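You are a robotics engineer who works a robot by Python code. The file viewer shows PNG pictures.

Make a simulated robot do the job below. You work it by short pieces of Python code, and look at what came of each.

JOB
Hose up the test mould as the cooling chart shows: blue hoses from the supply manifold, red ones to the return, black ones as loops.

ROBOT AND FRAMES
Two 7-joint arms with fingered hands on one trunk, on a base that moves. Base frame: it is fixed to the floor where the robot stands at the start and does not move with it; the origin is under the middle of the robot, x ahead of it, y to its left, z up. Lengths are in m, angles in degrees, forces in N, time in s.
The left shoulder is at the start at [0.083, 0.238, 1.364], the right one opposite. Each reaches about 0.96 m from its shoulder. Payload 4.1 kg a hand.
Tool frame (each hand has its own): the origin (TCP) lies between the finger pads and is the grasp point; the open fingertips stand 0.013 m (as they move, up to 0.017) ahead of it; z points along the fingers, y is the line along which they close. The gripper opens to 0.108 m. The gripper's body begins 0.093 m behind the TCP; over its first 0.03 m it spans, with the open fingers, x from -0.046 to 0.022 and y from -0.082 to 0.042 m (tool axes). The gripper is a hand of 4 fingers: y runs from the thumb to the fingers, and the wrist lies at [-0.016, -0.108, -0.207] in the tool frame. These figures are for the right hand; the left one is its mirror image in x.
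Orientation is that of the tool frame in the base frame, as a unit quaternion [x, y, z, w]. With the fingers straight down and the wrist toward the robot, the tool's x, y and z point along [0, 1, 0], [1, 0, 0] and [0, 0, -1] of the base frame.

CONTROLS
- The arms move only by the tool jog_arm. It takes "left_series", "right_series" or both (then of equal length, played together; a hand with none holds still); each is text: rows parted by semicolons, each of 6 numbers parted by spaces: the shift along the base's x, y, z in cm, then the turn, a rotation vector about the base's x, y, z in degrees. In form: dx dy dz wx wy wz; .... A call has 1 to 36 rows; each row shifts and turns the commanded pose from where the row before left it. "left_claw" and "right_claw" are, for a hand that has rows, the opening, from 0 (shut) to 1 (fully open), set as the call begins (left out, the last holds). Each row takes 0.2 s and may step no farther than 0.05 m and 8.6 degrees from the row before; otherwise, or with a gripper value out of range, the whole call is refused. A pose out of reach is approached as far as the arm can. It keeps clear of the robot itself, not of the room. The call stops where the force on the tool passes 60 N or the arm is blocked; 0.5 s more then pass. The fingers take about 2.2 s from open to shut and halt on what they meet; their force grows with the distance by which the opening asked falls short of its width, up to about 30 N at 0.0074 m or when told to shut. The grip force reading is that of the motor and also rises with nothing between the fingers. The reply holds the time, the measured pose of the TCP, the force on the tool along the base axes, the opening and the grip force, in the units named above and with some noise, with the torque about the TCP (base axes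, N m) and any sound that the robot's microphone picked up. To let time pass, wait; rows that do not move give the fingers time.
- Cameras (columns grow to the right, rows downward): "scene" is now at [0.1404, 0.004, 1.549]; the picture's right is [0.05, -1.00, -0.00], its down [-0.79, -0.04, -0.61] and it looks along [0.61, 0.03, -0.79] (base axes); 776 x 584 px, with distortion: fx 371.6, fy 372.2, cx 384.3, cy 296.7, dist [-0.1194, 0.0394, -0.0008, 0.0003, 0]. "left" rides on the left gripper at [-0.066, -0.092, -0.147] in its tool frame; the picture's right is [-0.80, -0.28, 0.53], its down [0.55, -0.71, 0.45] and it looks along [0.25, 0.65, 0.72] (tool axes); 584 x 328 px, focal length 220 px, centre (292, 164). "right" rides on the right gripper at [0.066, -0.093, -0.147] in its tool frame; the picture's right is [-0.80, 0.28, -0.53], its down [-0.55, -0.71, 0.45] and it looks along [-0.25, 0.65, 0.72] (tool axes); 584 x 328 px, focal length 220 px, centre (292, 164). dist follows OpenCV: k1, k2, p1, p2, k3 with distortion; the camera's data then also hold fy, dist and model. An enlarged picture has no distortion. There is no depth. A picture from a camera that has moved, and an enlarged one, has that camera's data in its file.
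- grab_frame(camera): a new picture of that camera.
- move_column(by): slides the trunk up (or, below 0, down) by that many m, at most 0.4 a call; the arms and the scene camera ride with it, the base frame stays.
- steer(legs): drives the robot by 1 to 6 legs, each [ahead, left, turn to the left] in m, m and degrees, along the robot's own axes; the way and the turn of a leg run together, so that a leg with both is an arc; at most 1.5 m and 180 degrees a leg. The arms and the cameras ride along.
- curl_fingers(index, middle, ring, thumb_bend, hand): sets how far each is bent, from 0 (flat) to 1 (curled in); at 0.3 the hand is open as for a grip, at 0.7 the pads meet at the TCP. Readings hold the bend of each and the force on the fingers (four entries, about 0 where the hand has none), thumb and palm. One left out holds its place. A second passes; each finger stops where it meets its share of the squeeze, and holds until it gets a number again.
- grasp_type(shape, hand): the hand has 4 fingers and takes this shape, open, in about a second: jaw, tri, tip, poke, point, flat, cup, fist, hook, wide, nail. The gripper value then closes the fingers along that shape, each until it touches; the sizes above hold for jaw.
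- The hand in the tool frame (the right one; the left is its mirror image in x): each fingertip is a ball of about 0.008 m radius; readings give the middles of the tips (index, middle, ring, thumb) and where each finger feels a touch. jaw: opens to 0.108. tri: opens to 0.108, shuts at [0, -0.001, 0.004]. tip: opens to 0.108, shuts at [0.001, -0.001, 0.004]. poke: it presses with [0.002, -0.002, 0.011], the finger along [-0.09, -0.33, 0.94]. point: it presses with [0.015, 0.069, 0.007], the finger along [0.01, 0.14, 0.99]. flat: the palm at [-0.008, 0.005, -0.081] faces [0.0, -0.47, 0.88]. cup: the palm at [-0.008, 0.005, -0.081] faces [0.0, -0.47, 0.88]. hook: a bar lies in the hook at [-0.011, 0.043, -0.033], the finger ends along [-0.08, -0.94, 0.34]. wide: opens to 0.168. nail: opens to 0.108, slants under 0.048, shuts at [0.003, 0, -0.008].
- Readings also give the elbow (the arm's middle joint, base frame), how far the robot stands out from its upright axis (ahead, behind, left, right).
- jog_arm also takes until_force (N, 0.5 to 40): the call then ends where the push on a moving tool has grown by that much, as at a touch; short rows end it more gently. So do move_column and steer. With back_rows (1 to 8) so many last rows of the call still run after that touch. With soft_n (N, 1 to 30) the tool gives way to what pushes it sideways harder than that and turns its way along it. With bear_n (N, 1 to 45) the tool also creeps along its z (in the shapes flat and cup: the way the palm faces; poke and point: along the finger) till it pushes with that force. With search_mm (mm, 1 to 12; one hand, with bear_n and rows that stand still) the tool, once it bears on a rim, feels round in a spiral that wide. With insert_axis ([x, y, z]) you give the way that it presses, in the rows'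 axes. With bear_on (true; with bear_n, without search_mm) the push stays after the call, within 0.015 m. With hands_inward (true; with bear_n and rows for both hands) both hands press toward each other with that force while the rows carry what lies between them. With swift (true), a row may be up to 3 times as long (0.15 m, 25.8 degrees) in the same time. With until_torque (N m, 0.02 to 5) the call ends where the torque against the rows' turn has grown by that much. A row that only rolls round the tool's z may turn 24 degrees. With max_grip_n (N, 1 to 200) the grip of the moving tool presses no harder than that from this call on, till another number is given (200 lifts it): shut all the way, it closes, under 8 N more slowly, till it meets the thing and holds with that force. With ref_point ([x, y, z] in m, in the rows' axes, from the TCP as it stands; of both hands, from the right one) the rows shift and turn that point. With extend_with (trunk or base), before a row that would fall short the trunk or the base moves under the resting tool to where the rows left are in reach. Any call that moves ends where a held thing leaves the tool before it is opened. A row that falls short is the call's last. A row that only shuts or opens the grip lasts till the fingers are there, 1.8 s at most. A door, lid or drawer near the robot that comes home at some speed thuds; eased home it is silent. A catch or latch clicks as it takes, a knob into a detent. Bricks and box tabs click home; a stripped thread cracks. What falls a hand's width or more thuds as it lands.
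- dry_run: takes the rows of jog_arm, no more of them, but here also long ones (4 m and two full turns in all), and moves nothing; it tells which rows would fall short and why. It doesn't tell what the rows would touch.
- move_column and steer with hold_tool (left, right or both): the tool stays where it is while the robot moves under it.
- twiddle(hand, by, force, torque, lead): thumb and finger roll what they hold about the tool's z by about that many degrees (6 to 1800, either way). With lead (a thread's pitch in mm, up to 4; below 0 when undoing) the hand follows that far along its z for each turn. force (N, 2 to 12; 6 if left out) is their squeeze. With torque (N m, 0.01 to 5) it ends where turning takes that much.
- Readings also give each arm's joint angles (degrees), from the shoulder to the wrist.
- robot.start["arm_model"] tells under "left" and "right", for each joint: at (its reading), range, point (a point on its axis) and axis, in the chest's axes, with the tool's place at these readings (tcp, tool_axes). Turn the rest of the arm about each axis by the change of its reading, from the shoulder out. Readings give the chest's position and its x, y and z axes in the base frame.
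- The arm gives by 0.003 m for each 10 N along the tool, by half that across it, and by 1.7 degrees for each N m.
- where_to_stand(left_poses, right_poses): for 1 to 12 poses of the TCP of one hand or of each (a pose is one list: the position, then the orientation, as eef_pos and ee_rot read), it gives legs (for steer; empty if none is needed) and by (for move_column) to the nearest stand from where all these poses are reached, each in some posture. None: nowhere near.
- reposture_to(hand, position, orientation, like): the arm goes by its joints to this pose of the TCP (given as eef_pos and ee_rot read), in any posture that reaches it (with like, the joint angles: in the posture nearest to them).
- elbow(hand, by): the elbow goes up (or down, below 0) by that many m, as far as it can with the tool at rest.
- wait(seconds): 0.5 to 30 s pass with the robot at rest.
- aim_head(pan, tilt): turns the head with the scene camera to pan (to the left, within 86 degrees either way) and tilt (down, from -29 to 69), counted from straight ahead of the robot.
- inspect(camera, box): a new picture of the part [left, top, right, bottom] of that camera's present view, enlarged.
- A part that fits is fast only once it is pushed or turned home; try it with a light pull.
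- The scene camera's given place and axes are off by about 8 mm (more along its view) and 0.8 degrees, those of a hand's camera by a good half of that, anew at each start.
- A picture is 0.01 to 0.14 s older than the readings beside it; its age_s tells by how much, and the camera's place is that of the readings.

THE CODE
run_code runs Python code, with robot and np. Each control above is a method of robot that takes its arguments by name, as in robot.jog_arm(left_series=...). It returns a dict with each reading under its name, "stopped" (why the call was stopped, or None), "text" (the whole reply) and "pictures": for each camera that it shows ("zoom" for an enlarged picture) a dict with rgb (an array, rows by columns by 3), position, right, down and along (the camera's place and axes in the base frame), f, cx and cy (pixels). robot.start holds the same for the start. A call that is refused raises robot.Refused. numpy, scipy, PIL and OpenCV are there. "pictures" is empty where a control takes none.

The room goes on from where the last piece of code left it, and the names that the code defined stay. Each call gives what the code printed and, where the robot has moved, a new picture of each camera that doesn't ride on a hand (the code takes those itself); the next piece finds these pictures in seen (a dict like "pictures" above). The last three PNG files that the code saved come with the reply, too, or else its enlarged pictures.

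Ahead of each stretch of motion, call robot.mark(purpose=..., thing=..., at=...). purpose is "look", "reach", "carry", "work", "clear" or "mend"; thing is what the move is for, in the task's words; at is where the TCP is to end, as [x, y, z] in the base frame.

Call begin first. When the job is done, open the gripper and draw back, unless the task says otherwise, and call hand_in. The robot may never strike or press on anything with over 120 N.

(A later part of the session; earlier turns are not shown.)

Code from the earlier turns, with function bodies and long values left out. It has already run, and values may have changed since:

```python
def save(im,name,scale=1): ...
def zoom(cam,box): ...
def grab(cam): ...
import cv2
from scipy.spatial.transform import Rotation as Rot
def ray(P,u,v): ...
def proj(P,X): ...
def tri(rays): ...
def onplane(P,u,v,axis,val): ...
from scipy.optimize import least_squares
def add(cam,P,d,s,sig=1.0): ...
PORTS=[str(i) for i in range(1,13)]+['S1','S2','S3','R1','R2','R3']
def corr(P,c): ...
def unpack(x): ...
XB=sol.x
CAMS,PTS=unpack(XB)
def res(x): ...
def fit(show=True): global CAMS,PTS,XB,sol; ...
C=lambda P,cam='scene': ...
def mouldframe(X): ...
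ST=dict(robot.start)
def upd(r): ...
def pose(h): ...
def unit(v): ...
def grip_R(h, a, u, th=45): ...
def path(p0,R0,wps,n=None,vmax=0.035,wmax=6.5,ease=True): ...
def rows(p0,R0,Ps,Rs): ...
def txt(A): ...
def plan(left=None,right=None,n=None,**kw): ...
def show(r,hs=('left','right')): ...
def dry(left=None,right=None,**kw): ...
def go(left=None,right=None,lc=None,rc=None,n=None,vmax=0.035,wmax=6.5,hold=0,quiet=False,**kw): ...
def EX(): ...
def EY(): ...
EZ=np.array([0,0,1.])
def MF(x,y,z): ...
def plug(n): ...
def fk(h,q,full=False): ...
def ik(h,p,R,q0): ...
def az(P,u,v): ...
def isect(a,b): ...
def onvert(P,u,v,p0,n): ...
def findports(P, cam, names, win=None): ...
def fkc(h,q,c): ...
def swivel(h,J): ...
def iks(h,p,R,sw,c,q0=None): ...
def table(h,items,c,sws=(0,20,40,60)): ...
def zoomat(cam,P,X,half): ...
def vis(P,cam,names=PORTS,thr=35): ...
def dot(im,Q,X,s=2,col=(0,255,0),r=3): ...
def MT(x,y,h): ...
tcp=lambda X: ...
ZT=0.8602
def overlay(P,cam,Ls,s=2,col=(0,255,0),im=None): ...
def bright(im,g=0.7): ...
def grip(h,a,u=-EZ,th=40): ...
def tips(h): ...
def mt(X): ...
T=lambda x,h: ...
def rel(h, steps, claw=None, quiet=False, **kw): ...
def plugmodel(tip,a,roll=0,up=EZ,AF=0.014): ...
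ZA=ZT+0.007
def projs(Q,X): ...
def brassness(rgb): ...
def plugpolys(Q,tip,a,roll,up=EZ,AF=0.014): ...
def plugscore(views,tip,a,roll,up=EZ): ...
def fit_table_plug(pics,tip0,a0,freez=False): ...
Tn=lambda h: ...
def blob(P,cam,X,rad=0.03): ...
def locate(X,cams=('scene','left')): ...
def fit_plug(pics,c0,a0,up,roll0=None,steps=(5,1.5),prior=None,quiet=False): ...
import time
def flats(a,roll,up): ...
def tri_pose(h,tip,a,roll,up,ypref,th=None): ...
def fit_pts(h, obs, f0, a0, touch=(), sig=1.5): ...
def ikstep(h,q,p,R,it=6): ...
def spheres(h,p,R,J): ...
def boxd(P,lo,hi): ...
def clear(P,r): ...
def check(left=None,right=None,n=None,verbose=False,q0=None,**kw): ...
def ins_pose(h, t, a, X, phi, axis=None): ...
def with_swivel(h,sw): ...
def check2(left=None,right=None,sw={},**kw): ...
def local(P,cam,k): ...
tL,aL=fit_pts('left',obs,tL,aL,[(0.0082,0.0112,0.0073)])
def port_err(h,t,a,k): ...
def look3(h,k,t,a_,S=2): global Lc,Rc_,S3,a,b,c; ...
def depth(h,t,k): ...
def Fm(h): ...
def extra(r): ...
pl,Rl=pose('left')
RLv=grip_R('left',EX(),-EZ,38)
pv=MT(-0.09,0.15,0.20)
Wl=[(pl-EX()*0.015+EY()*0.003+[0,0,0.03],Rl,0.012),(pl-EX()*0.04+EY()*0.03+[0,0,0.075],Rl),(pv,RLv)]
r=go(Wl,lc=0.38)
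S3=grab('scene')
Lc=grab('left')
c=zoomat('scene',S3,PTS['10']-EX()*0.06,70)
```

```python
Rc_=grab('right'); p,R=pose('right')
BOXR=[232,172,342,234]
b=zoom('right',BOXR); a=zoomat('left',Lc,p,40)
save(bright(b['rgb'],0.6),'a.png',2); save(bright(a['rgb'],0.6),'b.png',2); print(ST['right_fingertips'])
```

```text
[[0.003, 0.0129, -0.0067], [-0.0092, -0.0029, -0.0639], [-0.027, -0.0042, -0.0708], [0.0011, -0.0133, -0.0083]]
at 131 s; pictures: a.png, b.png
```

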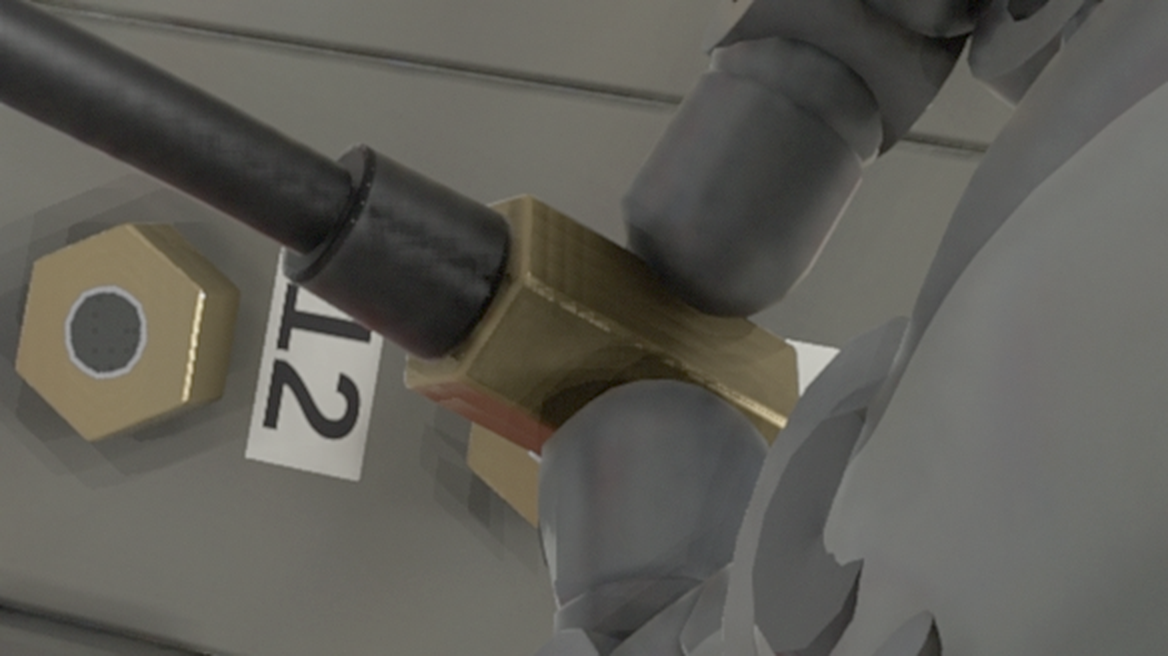

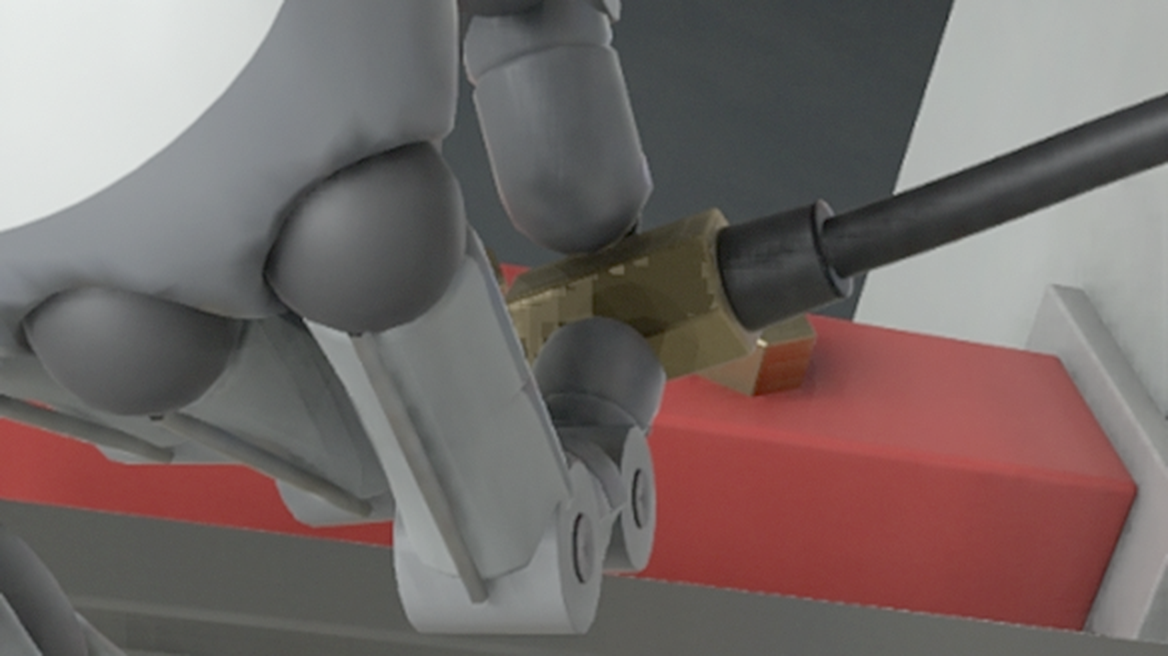

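```python
from scipy.ndimage import map_coordinates as mc
def ferrness(rgb,col):
    x=cv2.GaussianBlur(rgb.astype(np.float32),(0,0),0.8)+4; r,g,b=x[...,0],x[...,1],x[...,2]
    if col=='R': return np.clip((r/np.maximum(g,b)-1.9)/0.35,-1,1)
    if col=='B': return np.clip((b/r-1.7)/0.3,-1,1)
    return None
def pmodel(t,a,ro,up):
    a=unit(a);v=unit(up-a*(up@a));w=np.cross(a,v)
    def circ(s,r,n,ph=0):
        th=np.linspace(0,2*np.pi,n,endpoint=False)+ph; return t-a*s+r*(np.outer(np.cos(th),w)+np.outer(np.sin(th),v))
    return {'b':np.vstack([circ(0.014,0.014/3**.5,6,ro),circ(0.040,0.014/3**.5,6,ro)]),'f':np.vstack([circ(0.040,0.0055,24),circ(0.052,0.0055,24)]),'n':np.vstack([circ(0.014,0.004,16),circ(0.0028,0.004,16),circ(0,0.0024,16)])}
def sockmask(Q,shape):
    m=np.zeros(shape,np.uint8); th=np.arange(6)*np.pi/3
    for k in PORTS:
        X=np.vstack([PTS[k]+EX()*s+0.0148*(np.outer(np.cos(th),EY())+np.outer(np.sin(th),EZ)) for s in (0,0.01)])
        if ((X-Q['position'])@Q['along']).min()>0.02: cv2.fillConvexPoly(m,cv2.convexHull(np.clip(projs(Q,X),-5000,5000).astype(np.int32)),1)
    return m
def rapid(pics,t0,a0,ro0,up,col,prior=None,ranges=(3,2,1.2,0.8,0.6),quiet=False,nip=True):
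    V=[]
    for P,cam in pics:
        Q=C(P,cam); lab=cv2.GaussianBlur(cv2.cvtColor(bright(P['rgb'],0.7),cv2.COLOR_RGB2LAB).astype(np.float32),(0,0),0.9)
        V.append((Q,lab,brassness(P['rgb']),ferrness(P['rgb'],col),sockmask(Q,lab.shape[:2]),cam))
    a0=unit(a0);v0=unit(up-a0*(up@a0));w0=np.cross(a0,v0);c0=t0-a0*0.027
    def mk(x):
        a=unit(a0+0.03*(x[3]*v0+x[4]*w0)); return c0+x[:3]*1e-3+a*0.027,a,ro0+x[5]*0.1
    x=np.zeros(6)
    for rg in ranges:
        t,a,ro=mk(x); M=pmodel(t,a,ro,up); D=[]
        for vi,(Q,lab,B,Ff,sm,cam) in enumerate(V):
            ppm=Q['f']/((t-a*0.027-Q['position'])@Q['along'])/1000; uv={k:projs(Q,X) for k,X in M.items()}
            hl={k:cv2.convexHull(u.astype(np.float32),returnPoints=False)[:,0] for k,u in uv.items()}
            order=['f','b','n'] if (t-a*0.027-Q['position'])@a>0 else ['n','b','f']
            for oi,k in enumerate(order):
                if k=='n' and not nip: continue
                idx=hl[k];cen=uv[k].mean(0); acc=0
                for i,j in zip(idx,np.roll(idx,-1)):
                    e=uv[k][j]-uv[k][i];L=np.linalg.norm(e)
                    if L<1e-6: continue
                    n=np.array([e[1],-e[0]])/L; n*=np.sign(n@(uv[k][i]-cen)); step=ppm*0.9
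                    while acc<L:
                        s=acc/L; acc+=step; p=uv[k][i]+e*s
                        if not(3<p[0]<lab.shape[1]-3 and 3<p[1]<lab.shape[0]-3): continue
                        if any(cv2.pointPolygonTest(uv[o][hl[o]].astype(np.float32),(float(p[0]),float(p[1])),True)>-0.3*ppm for o in order[:oi]): continue
                        d=np.arange(-(rg+0.7)*ppm,(rg+0.7)*ppm+.01,0.5); co=[p[1]+n[1]*d,p[0]+n[0]*d]
                        pr=np.stack([mc(lab[...,c_],co,order=1,mode='nearest') for c_ in range(3)],1)*[0.7,1.5,1.5]
                        g=np.linalg.norm(np.gradient(pr,axis=0),axis=1); sh=max(2,int(0.55*ppm*2)); wt=np.ones(len(d))
                        cl=mc(B,co,order=1,mode='nearest'); inn=np.roll(cl,sh); out=np.roll(cl,-sh)
                        if k=='b':
                            wt=(inn>0)*((out<0)|(sm[int(p[1]),int(p[0])]>0))*1.0
                        elif k=='f':
                            if Ff is not None:
                                cf=mc(Ff,co,order=1,mode='nearest'); wt=(np.roll(cf,sh)>0)*(np.roll(cf,-sh)<0)*1.0
                            else: wt=(inn<0)*(np.roll(pr[:,0],sh)<0.7*125)*((np.roll(pr[:,0],-sh)>np.roll(pr[:,0],sh)+3)|(out>0))*1.0
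                        else: wt=np.ones(len(d))*(rg<1.5)
                        sc=np.minimum(g,6)*wt*np.exp(-0.5*(d/(rg*ppm))**2)*(np.abs(d)<rg*ppm); sc=sc*(g>=np.roll(g,1))*(g>=np.roll(g,-1))
                        m=sc.argmax()
                        if sc[m]>0.6: D.append((vi,k,i,j,s,n,p+n*d[m],ppm,0.5 if k=='n' else 1.0))
                    acc-=L
        def f(x):
            M=pmodel(*mk(x),up); U={(vi,k):projs(V[vi][0],M[k]) for vi in range(len(V)) for k in M}
            r=np.array([(q-(U[vi,k][i]*(1-s)+U[vi,k][j]*s))@n/ppm*w for vi,k,i,j,s,n,q,ppm,w in D])
            sg=max(rg*0.35,0.2); r=np.sign(r)*np.sqrt(np.log1p((r/sg)**2))*0.6
            return np.r_[r,x[:3]/6,x[3:5]/8,x[5]/8,prior(*mk(x)) if prior else []]
        s=least_squares(f,x,max_nfev=12); x=s.x
    t,a,ro=mk(x); sd=np.sqrt(np.diag(np.linalg.inv(s.jac.T@s.jac)))
    if not quiet: print('edges',{(V[vi][5],k):sum(1 for d in D if d[0]==vi and d[1]==k) for vi in range(len(V)) for k in 'bfn'},'moved',x.round(1),'sd',sd.round(1))
    return t,a,ro
def inhand(h,pics,t,a,ro,col,touch=True,**kw):
    p,R=pose(h); up=R.apply([0,1,0]); T=np.array(ST[h+'_fingertips']); mid=p+R.apply((T[0]+T[3])/2)
    pr=(lambda t_,a_,r_:[((mid-t_)-a_*((mid-t_)@a_))@up/0.001]) if touch else None
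    tw,aw,ro=rapid(pics,p+R.apply(t),R.apply(a),ro,up,col,prior=pr,**kw)
    t,a=R.inv().apply(tw-p),R.inv().apply(aw); print(h,'tip',t,'axis',a,'theta %.1f yaw %.1f roll %.1f'%(np.degrees(np.arctan2(a[2],abs(a[0]))),np.degrees(np.arcsin(a[1])),np.degrees(ro)))
    return t,a,ro
def worldmodel(h,t,a,ro):
    p,R=pose(h); return plugmodel(p+R.apply(t),R.apply(a),ro,R.apply([0,1,0]))
tR,aR=fit_pts('right',[(b,'right',0.052,328/2,215/2),(b,'right',0.04,462/2,282/2),(a,'left',0.052,831/2,250/2),(a,'left',0.04,730/2,278/2)],np.array([-0.027,0,0]),[-1,0,0.15])
t0_=time.time(); tR,aR,roR=inhand('right',[(b,'right'),(a,'left')],tR,aR,np.radians(15),'K'); print(time.time()-t0_)
Ls=worldmodel('right',tR,aR,roR)
save(bright(np.hstack([overlay(b,'right',Ls,1.5),overlay(a,'left',Ls,1.5)]),0.6),'a.png')
```

```text
tip [-0.0233  0.0029  0.0013] axis [-0.9893  0.1332  0.0597] theta 3.5 res [-1.  -0.6  0.1  0.2 -1.3 -0.3 -0.7  0.5] sd [0.5 2.4 3.6 4.  2.6]
edges {('right', 'b'): 41, ('right', 'f'): 42, ('right', 'n'): 3, ('left', 'b'): 41, ('left', 'f'): 28, ('left', 'n'): 5} moved [ 0.4 -0.6  0.1 -0.9 -0.2 -3.3] sd [0.1 0.1 0.1 0.2 0.2 0.5]
right tip [-0.0238  0.0018  0.0019] axis [-0.9922  0.1057  0.0654] theta 3.8 yaw 6.1 roll -3.9
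2.554591417312622
at 131 s; pictures: a.png
```

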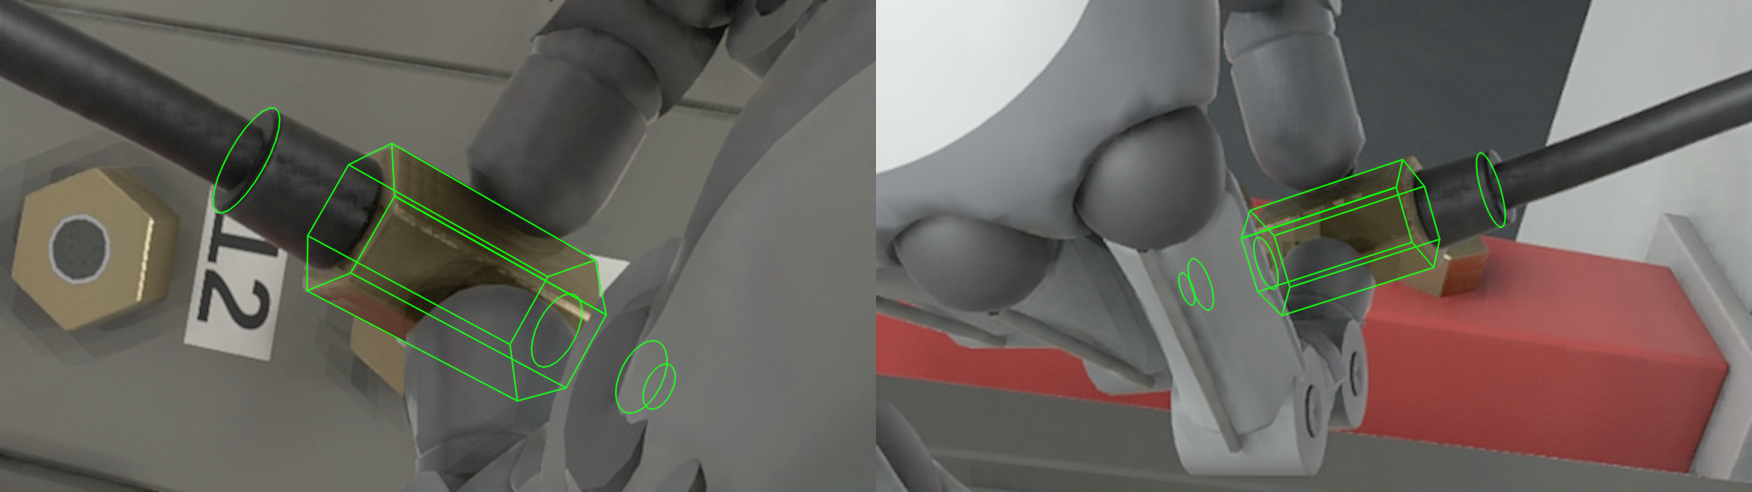

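```python
Rs=grip('right',EX(),th=38); PCn={'right':np.array([0.0017,0,-0.0075]),'left':np.array([-0.0017,0,-0.0075])}
Ts=lambda h:MT(-0.036,-0.058,h)-Rs.apply(PCn['right'])
robot.mark(purpose='mend',thing='reseat the black plug in the fingers for port 11',at=list(Ts(0.009)))
W=[(Ts(0.075)-EX()*0.012,Rs),(Ts(0.032),Rs,0.02)]
check(None,W)
r=go(right=W); print(r['right_elbow'])
r=go(right=[(Ts(0.008),Rs)],vmax=0.004,until_force=7); print([mt(t) for t in tips('right')])
def handpics(h,half=60):
    global Lc,Rc_
    o='left' if h=='right' else 'right'; p,R=pose(h); Lc=grab('left');Rc_=grab('right')
    own=zoom(h,BOXR if h=='right' else [584-BOXR[2],BOXR[1],584-BOXR[0],BOXR[3]]); oth=zoomat(o,Lc if o=='left' else Rc_,p,half)
    return [(own,h),(oth,o)]
def showfit(pics,Ls,name='a.png',s=1.3):
    ims=[overlay(P,cam,Ls,s if cam!='scene' else s*328/584) for P,cam in pics]; H=min(i.shape[0] for i in ims)
    save(bright(np.hstack([i[:H] for i in ims]),0.6),name)
pics=handpics('right',45); showfit(pics,[])
```

```text
11 rows; near: {'r table': (15, 10, 11), 'r mould': (19, 10, 11), 'r shelf': (4, 6, 22)} ik err {'left': np.float64(0.0), 'right': np.float64(0.1)} joint margin {'left': (33, np.int64(3)), 'right': (34, np.int64(4))} TCP gap max 0.28
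   right end q [ 51.  47. -77.  86.  77. -14. -61.] elbow [ 0.3526 -0.2651  1.2101]
t 133.6 stopped: None
  right [0.7204 0.0305 0.8872] F [0.2, -0.4, -0.4] T [0.01, -0.04, 0.02] w 0.0067 g 8.3 ff [0.0, 0.1, 0.0, 0.0, 0.1, 0.0] q [50.6, 47.0, -76.7, 85.8, 76.8, -13.0, -60.8]
  > right joints allow a turn about the tool's z of: [80.0, -230.0]
  err right [ 0.2367 -0.1616 -0.1429] 0.15
[0.3494, -0.2627, 1.2104]
t 134.3 stopped: stopped in row 1 (right hand): the held thing left the tool; the commanded pose is now the measured one
  right [0.721  0.0298 0.8869] F [-0.2, -0.6, 0.0] T [-0.03, 0.02, -0.01] w 0.0 g 9.7 ff [0.0, 0.0, 0.0, 0.0, 0.0, 0.0] q [50.7, 47.0, -76.7, 85.8, 76.9, -13.0, -60.9]
  > right joints allow a turn about the tool's z of: [80.0, -240.0]
  > stopped in row 1 (right hand): the held thing left the tool; the commanded pose is now the measured one
  err right [ 0.8367 -0.8616 23.5571] 0.15
[array([-0.0362, -0.0535,  0.0303]), array([-0.0363, -0.0669,  0.0322])]
at 134 s; pictures: scene, a.png
```

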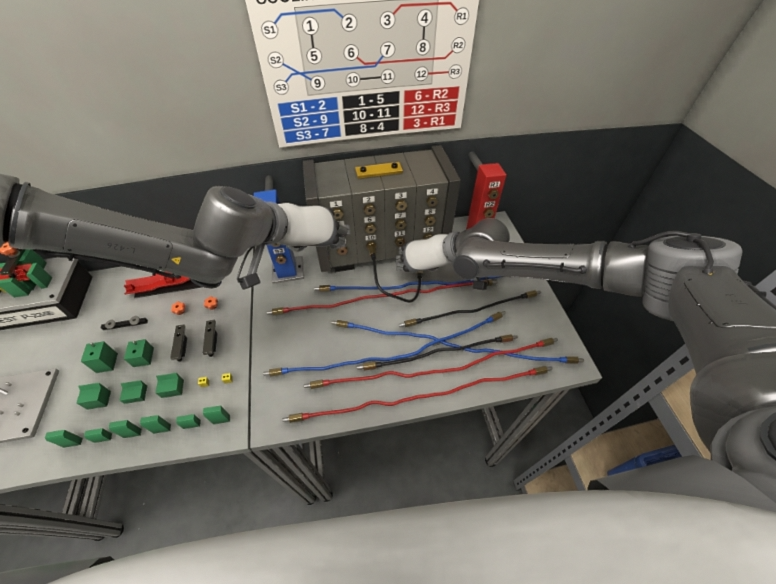

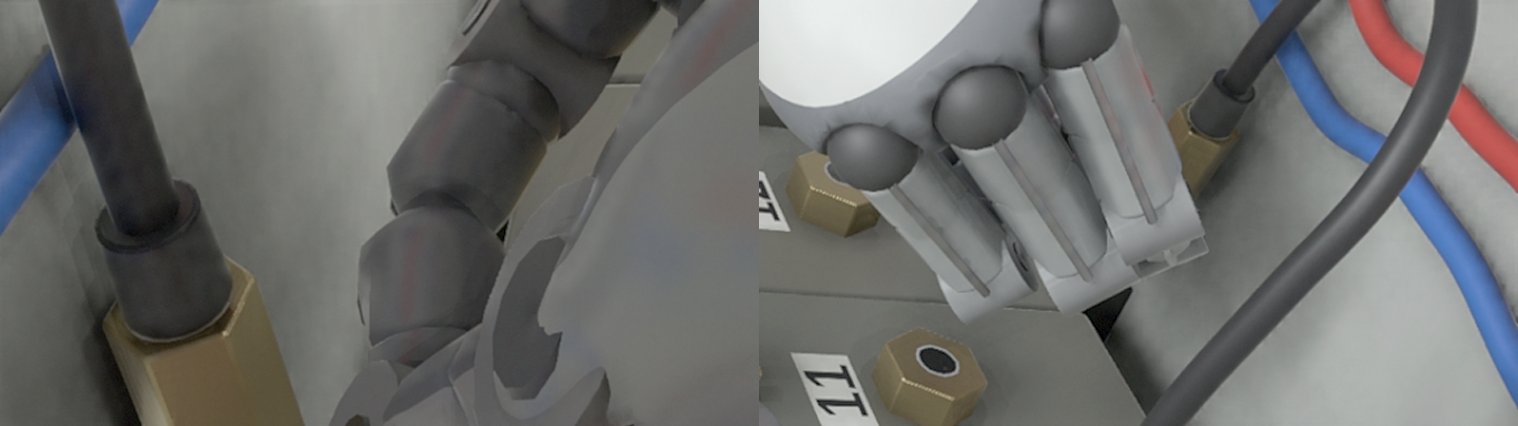

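```python
robot.mark(purpose='mend',thing='black plug dropped under port 11',at=list(pose('right')[0]))
q=with_swivel('right',35)
r=upd(robot.elbow(hand='right',by=-0.14)); show(r,['right']); print(r['right_elbow'])
Rc_=grab('right');Lc=grab('left')
b=zoomat('right',Rc_,MT(-0.04,-0.06,0.007),70); a=zoomat('left',Lc,MT(-0.04,-0.06,0.007),45)
tK,aK=fit_table_plug([(b,'right')],MT(-0.012,-0.06,0.007),EX())
tK,aK,ro=rapid([(b,'right'),(a,'left')],tK,aK,0,EZ,'K',prior=lambda t,a_,r_:[(t[2]-a_[2]*0.02-ZA)/0.0007]); print(mt(tK),aK,np.degrees(ro))
showfit([(b,'right'),(a,'left')],plugmodel(tK,aK,ro))
```

```text
right swivel 93 -> 35 elbow [ 0.3536 -0.2651  1.2106] [ 0.2734 -0.1624  1.0544] [ 27.  22. -20.  83.  59. -55. -88.]
t 135.9 stopped: None
  right [0.7202 0.0311 0.8873] F [-0.5, -0.5, -0.9] T [0.02, 0.04, 0.0] w 0.0 g 14.2 ff [0.0, 0.0, 0.0, 0.1, 0.0, 0.0] q [29.0, 28.2, -29.2, 84.1, 64.1, -47.7, -82.4]
[0.283, -0.1938, 1.0741]
plug centre [-0.0287 -0.0772  0.007 ] yaw -15.2 score 380
edges {('right', 'b'): 47, ('right', 'f'): 48, ('right', 'n'): 0, ('left', 'b'): 0, ('left', 'f'): 8, ('left', 'n'): 15} moved [-1.2 -0.7  0.8 -0.9 -0.7  1.2] sd [0.2 0.1 0.1 0.2 0.2 0.7]
[-0.0037 -0.0843  0.0071] [ 0.9796 -0.1993 -0.0272] 6.865832718237902
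at 136 s; pictures: scene, a.png
```

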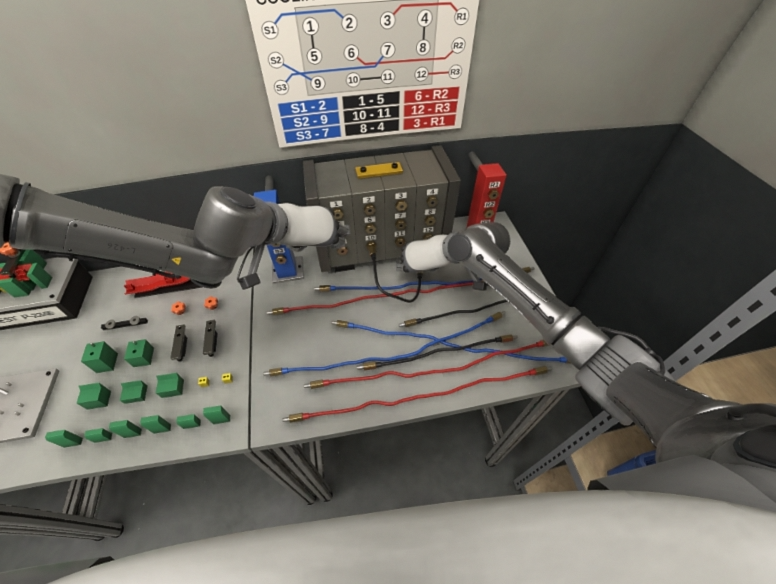

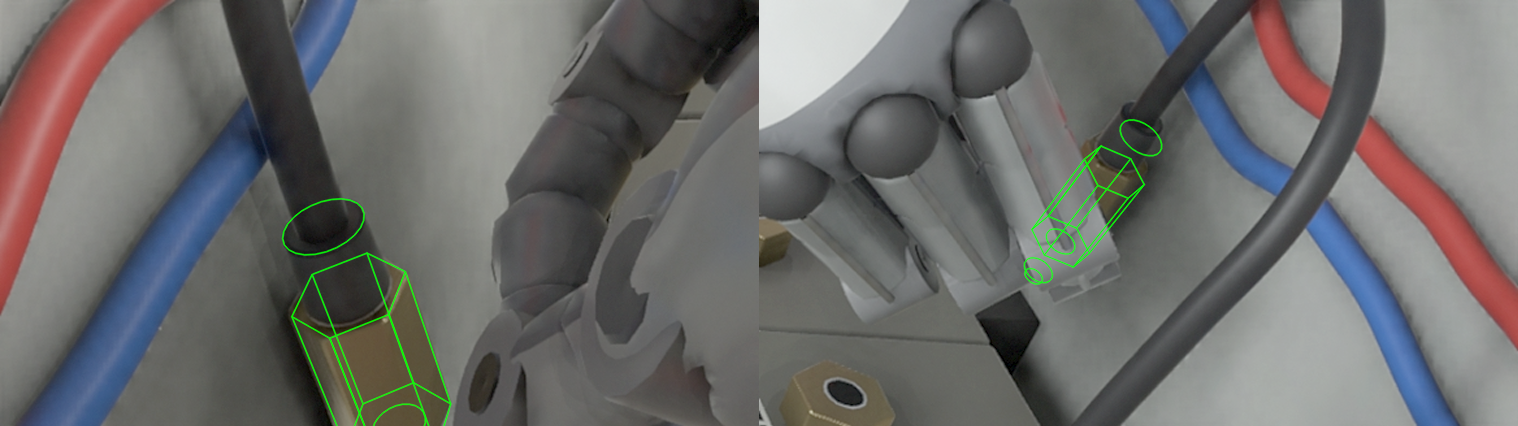

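```python
aK=unit([aK[0],aK[1],0]); aK=unit(aK+unit([np.cos(np.radians(-15.2)+XB[21]),np.sin(np.radians(-15.2)+XB[21]),0]))
def safe(left=None,right=None,lim={},**kw):
    import io,contextlib
    s=io.StringIO()
    with contextlib.redirect_stdout(s): check(left,right,**kw)
    t=s.getvalue(); print(t,end='')
    import re
    near={k:int(v) for k,v in re.findall(r"'([a-z ]+)': \((-?\d+), \d+, ",t.split('ik err')[0])}
    L={'shelf':20,'arms':8,'wall':10,'left things':10,'mould':2,'manif':2,'table':-6,**lim}
    bad=[k for k,v in near.items() if v<L[k[2:] if k!='arms' else k]]
    e=[float(v) for v in re.findall(r"np.float64\(([\d.]+)\)",t.split('ik err')[1])]
    if bad or (e and max(e)>3): raise RuntimeError('not clear: %s %s'%(bad,e))
def nailpose(h,tip,a,s,th,hgt):
    R=grip(h,a,th=th); c=tip-a*s; c=np.array([c[0],c[1],ZT+hgt]); return c-R.apply(PCn[h]),R
pA,RA=nailpose('right',tK,aK,0.047,12,0.026)
robot.mark(purpose='reach',thing='black plug lying under port 11',at=list(pA-EZ*0.017))
safe(None,[(pA,RA)])
r=go(right=[(pA,RA)],rc=0.22,hold=2,max_grip_n=6); print(r['right_fingertips'],[mt(t) for t in tips('right')],r['right_elbow'])
pics=handpics('right',45); showfit(pics,plugmodel(tK,aK,0))
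```

```text
7 rows; near: {'r table': (7, 6, 11), 'r mould': (7, 6, 10)} ik err {'left': np.float64(0.0), 'right': np.float64(0.1)} joint margin {'left': (33, np.int64(3)), 'right': (50, np.int64(2))} TCP gap max 0.293
   right end q [ 35.  27. -28.  77.  64. -63. -57.] elbow [ 0.3187 -0.1808  1.098 ]
t 138.5 stopped: None
  right [0.7058 0.0127 0.8799] F [-1.3, 0.2, -0.7] T [0.0, 0.01, 0.0] w 0.0227 g 0.0 ff [0.0, 0.0, 0.0, 0.0, 0.1, 0.1] q [35.0, 27.4, -28.4, 77.2, 64.1, -62.1, -56.9]
  > left_mean force: [-0.29, 0.1, -0.14]
  > right_mean force: [0.12, -0.14, -0.06]
  > right joints allow a turn about the tool's z of: [90.0, -70.0]
  err right [ 0.9321 -1.9762  0.6771] 0.48
[[0.0015, 0.0199, -0.0067], [-0.0098, -0.004, -0.051], [-0.0269, -0.0084, -0.0599], [0.0001, -0.0199, -0.0095]] [array([-0.0426, -0.0554,  0.0269]), array([-0.0528, -0.094 ,  0.028 ])] [0.3126, -0.1846, 1.0982]
at 139 s; pictures: scene, a.png
```

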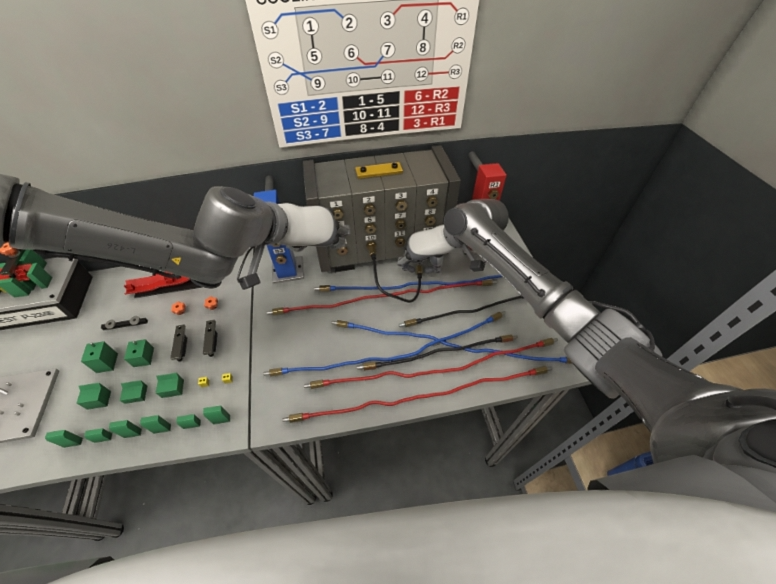

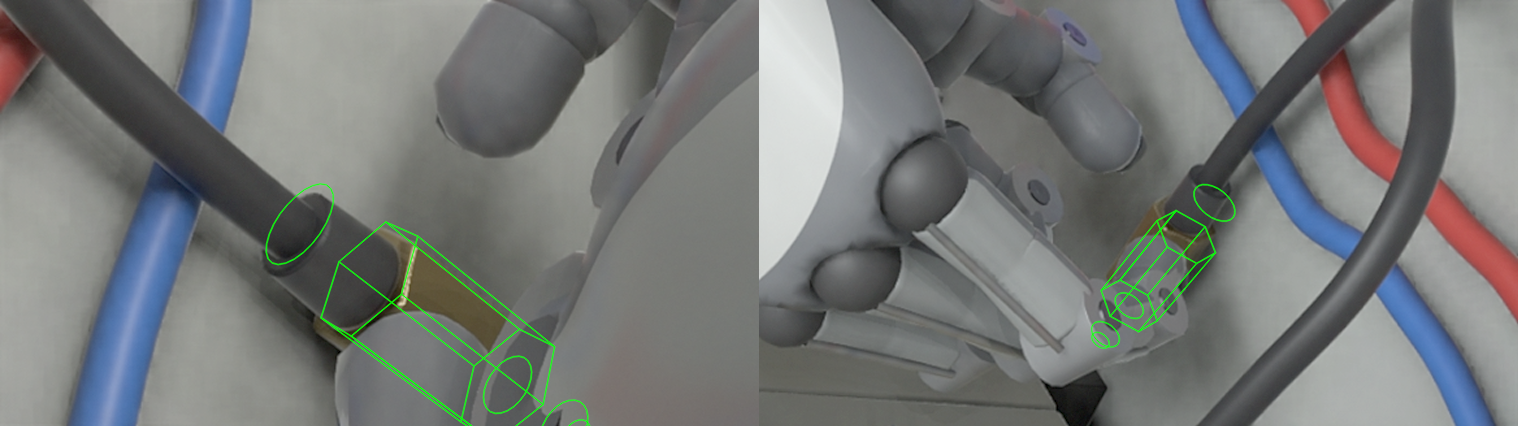

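```python
tK,aK,ro=rapid(pics,tK,aK,0,EZ,'K',ranges=(4,3,2,1,0.6),nip=False); print(mt(tK),mt(tK-aK*0.047),aK,np.degrees(ro))
showfit(pics,plugmodel(tK,aK,ro),'b.png')
aH=unit([aK[0],aK[1],0]); cc=tK-aK*0.047
pA,RA=nailpose('right',cc,aH,0,12,0.004)
r=go(right=[(pA+EZ*0.012,RA),(pA,RA)],vmax=0.004,until_force=3); print(r['right_fingertips'],[mt(t) for t in tips('right')])
```

```text
edges {('right', 'b'): 28, ('right', 'f'): 46, ('right', 'n'): 0, ('left', 'b'): 29, ('left', 'f'): 33, ('left', 'n'): 0} moved [-2.2 -1.5  1.  -2.  -1.6 -0.2] sd [0.1 0.1 0.1 0.2 0.3 0.3]
[-0.0058 -0.0844  0.0065] [-0.0517 -0.0748  0.0093] [ 0.9852 -0.1609 -0.0595] -0.9774553446275251
t 140.6 stopped: stopped in row 8 (right hand): the force on the tool changed by as much as was asked; the commanded pose now lies on the row's line, as far along as the tool got
  right [0.703  0.0128 0.8617] F [0.1, -0.3, 0.7] T [0.01, 0.0, 0.04] w 0.0233 g 0.1 ff [0.0, 0.0, 0.0, 0.1, 0.3, 0.1] q [35.4, 26.8, -28.9, 74.0, 66.5, -62.0, -61.5]
  > right_touch: [-, -, -, [0.0052, -0.0159, -0.0004]]
  > right joints allow a turn about the tool's z of: [90.0, -60.0]
  > stopped in row 8 (right hand): the force on the tool changed by as much as was asked; the commanded pose now lies on the row's line, as far along as the tool got
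  err right [0.4973 0.4187 4.4771] 0.35
[[0.0015, 0.0199, -0.0067], [-0.0098, -0.004, -0.051], [-0.0269, -0.0084, -0.0599], [0.0001, -0.0199, -0.0095]] [array([-0.0461, -0.0551,  0.0087]), array([-0.0547, -0.0941,  0.0099])]
at 141 s; pictures: scene, b.png
```

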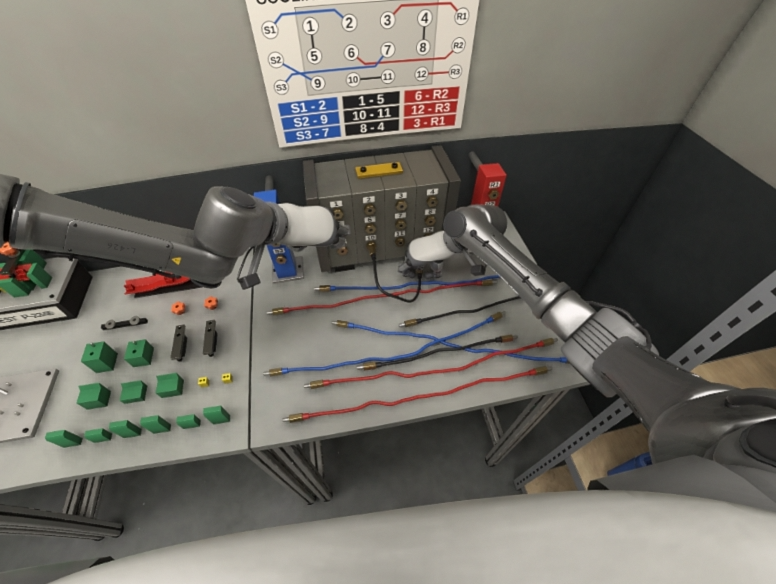

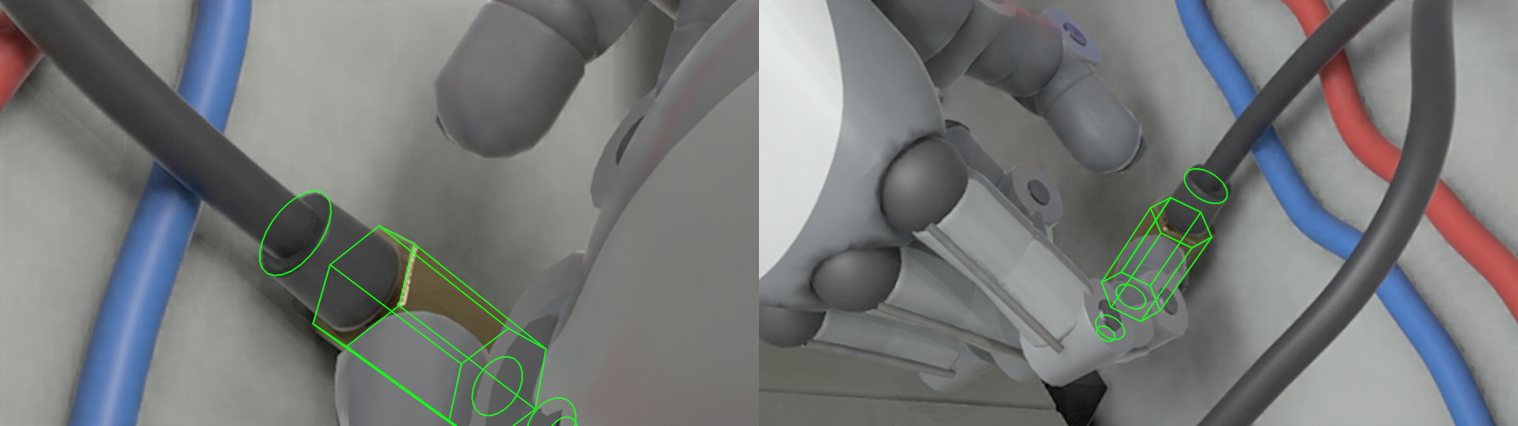

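```python
r=rel('right',[(0,0,-1),(0,0,0),(0,0,0)],claw=0,max_grip_n=8,bear_n=3); print(r['right_fingertips'],[mt(t) for t in tips('right')])
p1=zoom('right',BOXR)
r=rel('right',[(0,0,0)]*4,claw=0,max_grip_n=22); print(r['right_fingertips'],[mt(t) for t in tips('right')])
p2=zoom('right',BOXR)
save(bright(np.hstack([p1['rgb'],p2['rgb']]),0.6),'a.png',1.3)
```

```text
t 141.7 stopped: None
  right [0.7004 0.0145 0.861 ] F [0.1, -0.4, 1.9] T [0.01, 0.0, 0.0] w 0.0089 g 8.0 ff [4.1, 0.1, 0.0, 0.0, 4.7, 0.0] q [35.3, 26.7, -29.0, 73.9, 66.5, -61.9, -61.5]
  > left_mean force: [-0.26, -0.21, 0.2]
  > right_mean force: [-0.15, 0.39, 2.25]
  > right_touch: [[0.0031, 0.0059, -0.0067], -, -, [0.0029, -0.0059, -0.0065]]
  > right joints allow a turn about the tool's z of: [90.0, -60.0]
[[0.0024, 0.0123, -0.0078], [-0.0089, -0.0047, -0.0518], [-0.0269, -0.0084, -0.0599], [0.0018, -0.0122, -0.0085]] [array([-0.0515, -0.0605,  0.0085]), array([-0.0569, -0.0844,  0.0082])]
t 143.0 stopped: None
  right [0.7005 0.0142 0.8607] F [0.2, -0.2, 2.3] T [0.02, 0.01, 0.01] w 0.0075 g 9.6 ff [13.6, 0.1, 0.0, 0.1, 14.5, 0.0] q [35.3, 26.7, -29.0, 73.9, 66.5, -61.9, -61.5]
  > left_mean force: [-0.09, -0.02, -0.13]
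  > right_mean force: [0.29, 0.15, 1.72]
  > right_touch: [[0.0019, 0.0059, -0.009], -, -, [0.0024, -0.0048, -0.0078]]
  > right joints allow a turn about the tool's z of: [90.0, -60.0]
[[0.0032, 0.0108, -0.0082], [-0.0091, -0.0034, -0.063], [-0.0273, -0.0062, -0.0712], [0.0017, -0.011, -0.0089]] [array([-0.0526, -0.062 ,  0.0084]), array([-0.0565, -0.0835,  0.0084])]
at 143 s; pictures: scene, a.png
```

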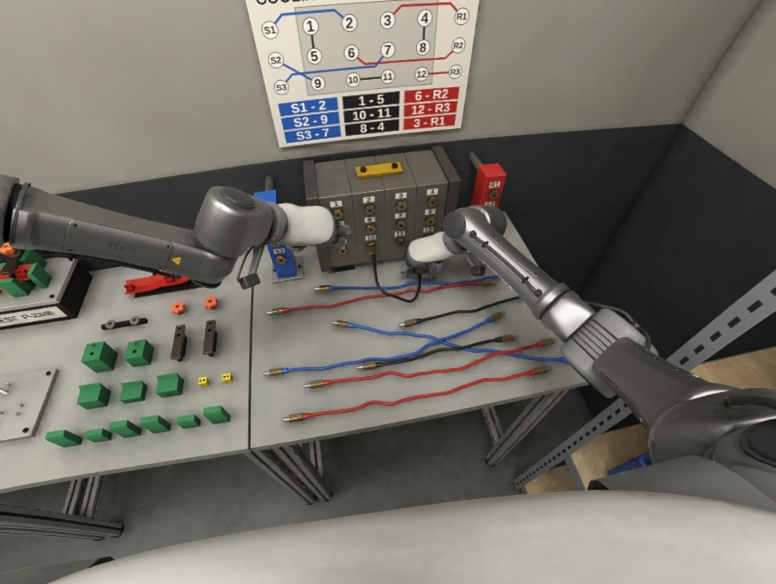

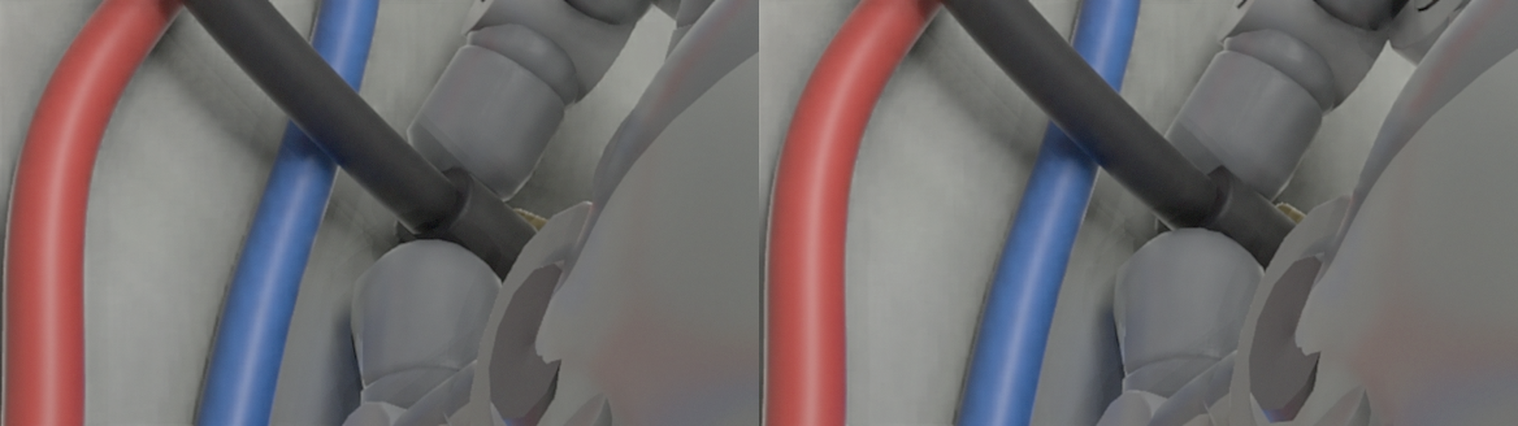

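```python
p,R=pose('right'); tR,aR=R.inv().apply(tK-p),R.inv().apply(aK)
robot.mark(purpose='carry',thing='black hose plug to port 11',at=list(PTS['11']-EX()*0.06))
r=rel('right',[(0,0,4),(-2,1,8),(-4,2,10),(-4,2,8),(0,0,0),(0,0,0)]); print(r['right_fingertips'])
pics=handpics('right',45); S3=grab('scene'); p,R=pose('right'); pics.append((zoomat('scene',S3,p+R.apply(tR),35),'scene'))
showfit(pics,worldmodel('right',tR,aR,0),s=1.1)
```

```text
t 144.4 stopped: None
  right [0.6914 0.0169 0.8904] F [-0.3, -0.6, -1.0] T [0.02, 0.03, -0.02] w 0.0065 g 10.1 ff [8.3, 0.0, 0.1, 0.0, 8.1, 0.0] q [34.2, 28.6, -28.5, 81.1, 65.1, -64.5, -56.3]
  > left_mean force: [0.35, -0.15, -0.22]
  > right_mean force: [-0.5, 0.29, -0.13]
  > right_touch: [[0.0031, 0.0061, -0.0095], -, -, [0.0022, -0.0048, -0.0076]]
  > right joints allow a turn about the tool's z of: [90.0, -140.0]
[[0.0027, 0.0105, -0.0076], [-0.0097, -0.0029, -0.0639], [-0.0272, -0.0042, -0.0705], [0.0017, -0.011, -0.0089]]
at 144 s; pictures: scene, a.png
```

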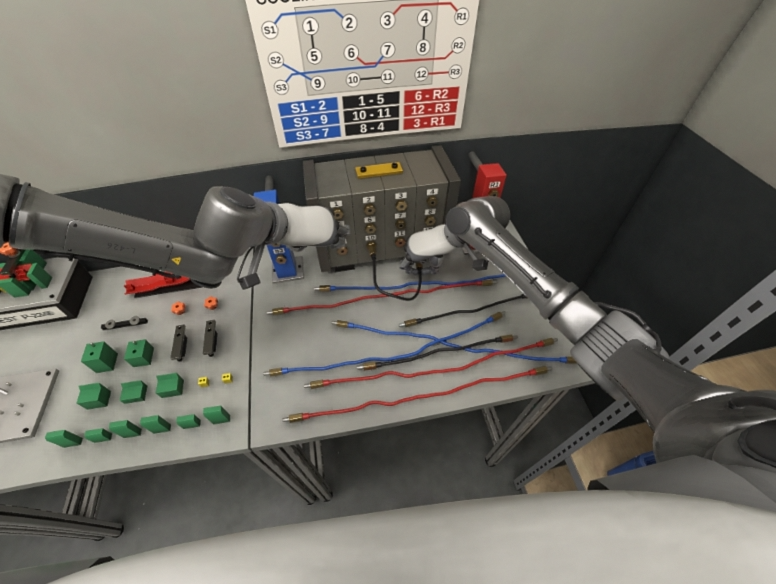

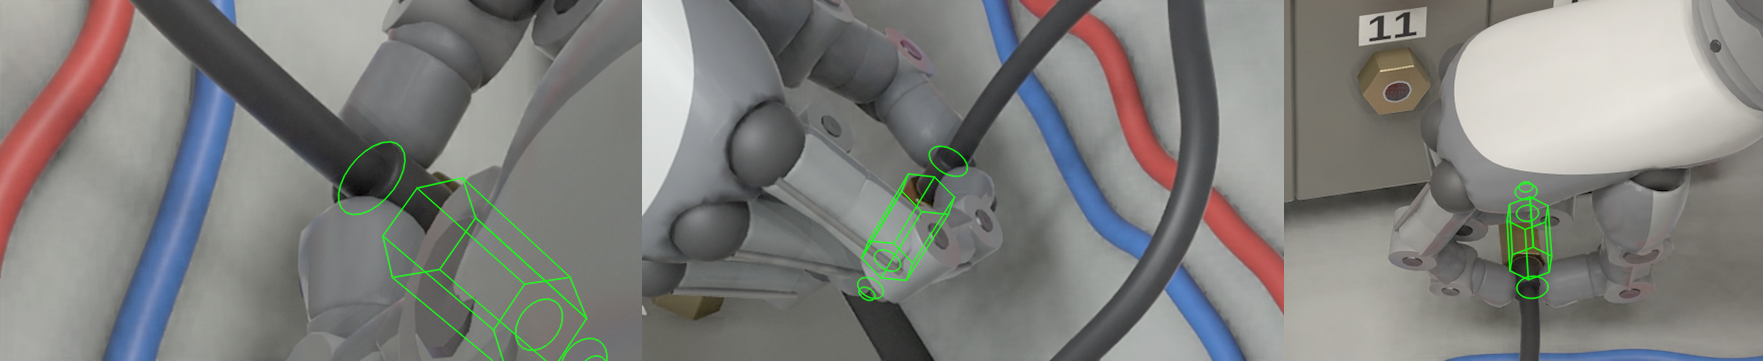

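```python
p,R=pose('right'); ro0=0.0
pics2=[pics[0],pics[2]]
tR,aR,roR=inhand('right',pics2,tR,aR,np.radians(30),'K',nip=False)
showfit(pics,worldmodel('right',tR,aR,roR),s=1.1)
def ins_pose2(h,t,a,X,roll=0,pitch=0):
    # pinch axis level (turned by roll about the port's axis), fingers from above
    ax=unit(EX()*np.cos(np.radians(pitch))+EZ*np.sin(np.radians(pitch))); y=np.array([0,1.,0]); y=unit(y-a*(y@a)); sg=1 if h=='right' else -1
    yd=Rot.from_rotvec(ax*np.radians(-roll*sg)).apply(EY()*sg)
    R=Rot.from_matrix(np.array([ax,yd,np.cross(ax,yd)]).T@np.array([a,y,np.cross(a,y)])); return X-R.apply(t),R
pP,RP=ins_pose2('right',tR,aR,PTS['11']-EX()*0.012,0)
safe(None,[(pP,RP)])
```

```text
edges {('right', 'b'): 4, ('right', 'f'): 19, ('right', 'n'): 0, ('scene', 'b'): 31, ('scene', 'f'): 21, ('scene', 'n'): 0} moved [ 2.2  2.1 -0.9  1.   2.   0.2] sd [0.2 0.1 0.5 0.2 1.  0.5]
right tip [-0.0481  0.0034  0.0032] axis [-0.9774  0.061   0.2026] theta 11.7 yaw 3.5 roll 31.4
3 rows; near: {'r table': (32, 0, 11), 'r mould': (22, 0, 10)} ik err {'left': np.float64(0.0), 'right': np.float64(0.0)} joint margin {'left': (33, np.int64(3)), 'right': (43, np.int64(6))} TCP gap max 0.265
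   right end q [ 40.  28. -31.  82.  69. -72. -59.] elbow [ 0.3426 -0.181   1.1216]
at 144 s; pictures: a.png
```

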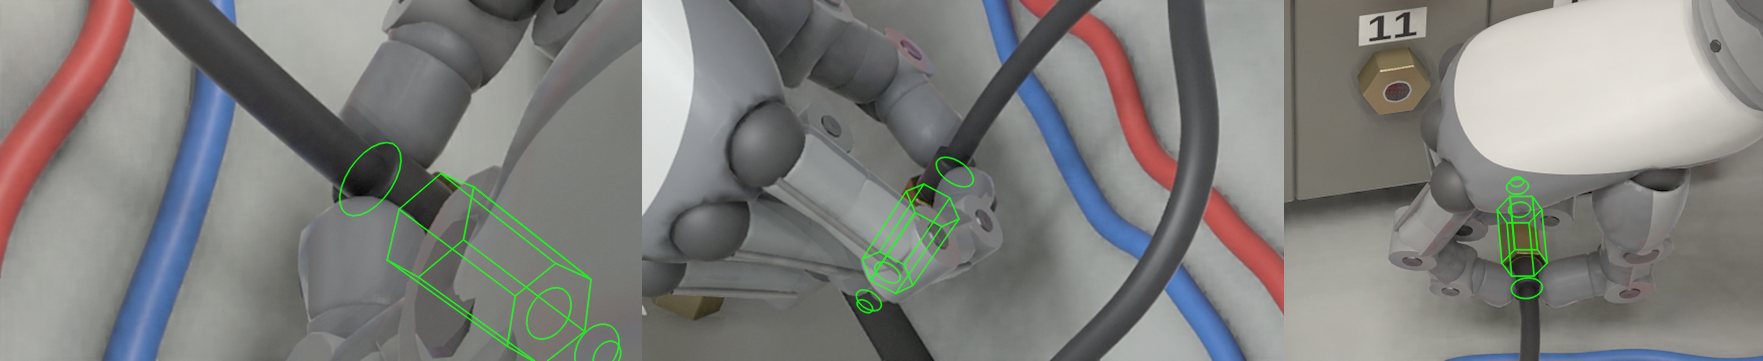

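```python
fwd=Rot.from_rotvec(EZ*np.radians(-52)).apply(EX()); RLv=grip_R('left',fwd,-EZ,62); pv=MT(-0.075,0.13,0.185)
Wl=[(pv,RLv)]; Wr=[((pP+pose('right')[0])/2+[-0.004,0,0.005],RP),(pP,RP)]
safe(Wl,Wr,vmax=0.02)
robot.mark(purpose='carry',thing='black hose plug to port 11',at=list(pP))
r=go(Wl,Wr,vmax=0.02,hold=2); print(r['right_fingertips'],r['left_elbow'])
def portpics(h,k,back=0.025,half=55):
    global S3,Lc,Rc_
    o='left' if h=='right' else 'right'; S3=grab('scene');Lc=grab('left');Rc_=grab('right'); X=PTS[k]-EX()*back
    own=zoom(h,[232,172,372,251] if h=='right' else [212,172,352,251])
    return [(own,h),(zoomat(o,Lc if o=='left' else Rc_,X,half),o),(zoomat('scene',S3,X,36),'scene')]
pics=portpics('right','11'); showfit(pics,worldmodel('right',tR,aR,roR)+[[PTS['11'],PTS['11']-EX()*0.02]],s=1.1); save(Lc['rgb'],'b.png')
```

```text
11 rows; near: {'l manif': (47, 10, 28), 'r table': (20, 0, 11), 'r mould': (22, 0, 10)} ik err {'left': np.float64(0.0), 'right': np.float64(0.1)} joint margin {'left': (35, np.int64(3)), 'right': (43, np.int64(6))} TCP gap max 0.278
   left end q [ 59.  46. -81.  76. -19.  42.   5.] elbow [0.3862 0.6296 1.246 ]
   right end q [ 40.  28. -31.  82.  69. -72. -59.] elbow [ 0.3426 -0.1811  1.1216]
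t 147.4 stopped: None
  left [0.67   0.2146 1.0461] F [-0.2, 0.5, -0.3] T [-0.01, -0.02, 0.01] w 0.0415 g 0.1 ff [0.0, 0.0, 0.0, 0.1, 0.1, 0.1] q [58.8, 45.7, -81.0, 76.8, -18.1, 41.1, 4.2]
  right [0.6896 0.0527 0.9337] F [0.8, -0.2, -0.1] T [0.03, -0.01, 0.06] w 0.0065 g 9.5 ff [8.4, 0.0, 0.1, 0.1, 8.0, 0.1] q [39.8, 28.6, -31.2, 83.0, 68.6, -71.9, -58.7]
  > left_mean force: [-0.12, -0.02, -0.21]
  > right_mean force: [0.17, -0.18, -0.11]
  > right_touch: [[0.003, 0.0058, -0.0098], -, -, [0.0018, -0.0051, -0.0079]]
  > left joints allow a turn about the tool's z of: [180.0, -130.0]
  > right joints allow a turn about the tool's z of: [110.0, -140.0]
  err left [ 3.2078 -1.6052  0.9   ] 0.38
  err right [0.2203 1.1265 0.756 ] 0.17
[[0.0027, 0.0105, -0.0076], [-0.0097, -0.0029, -0.0639], [-0.0272, -0.0042, -0.0705], [0.0017, -0.011, -0.0089]] [0.383, 0.6312, 1.2453]
at 147 s; pictures: scene, a.png, b.png
```

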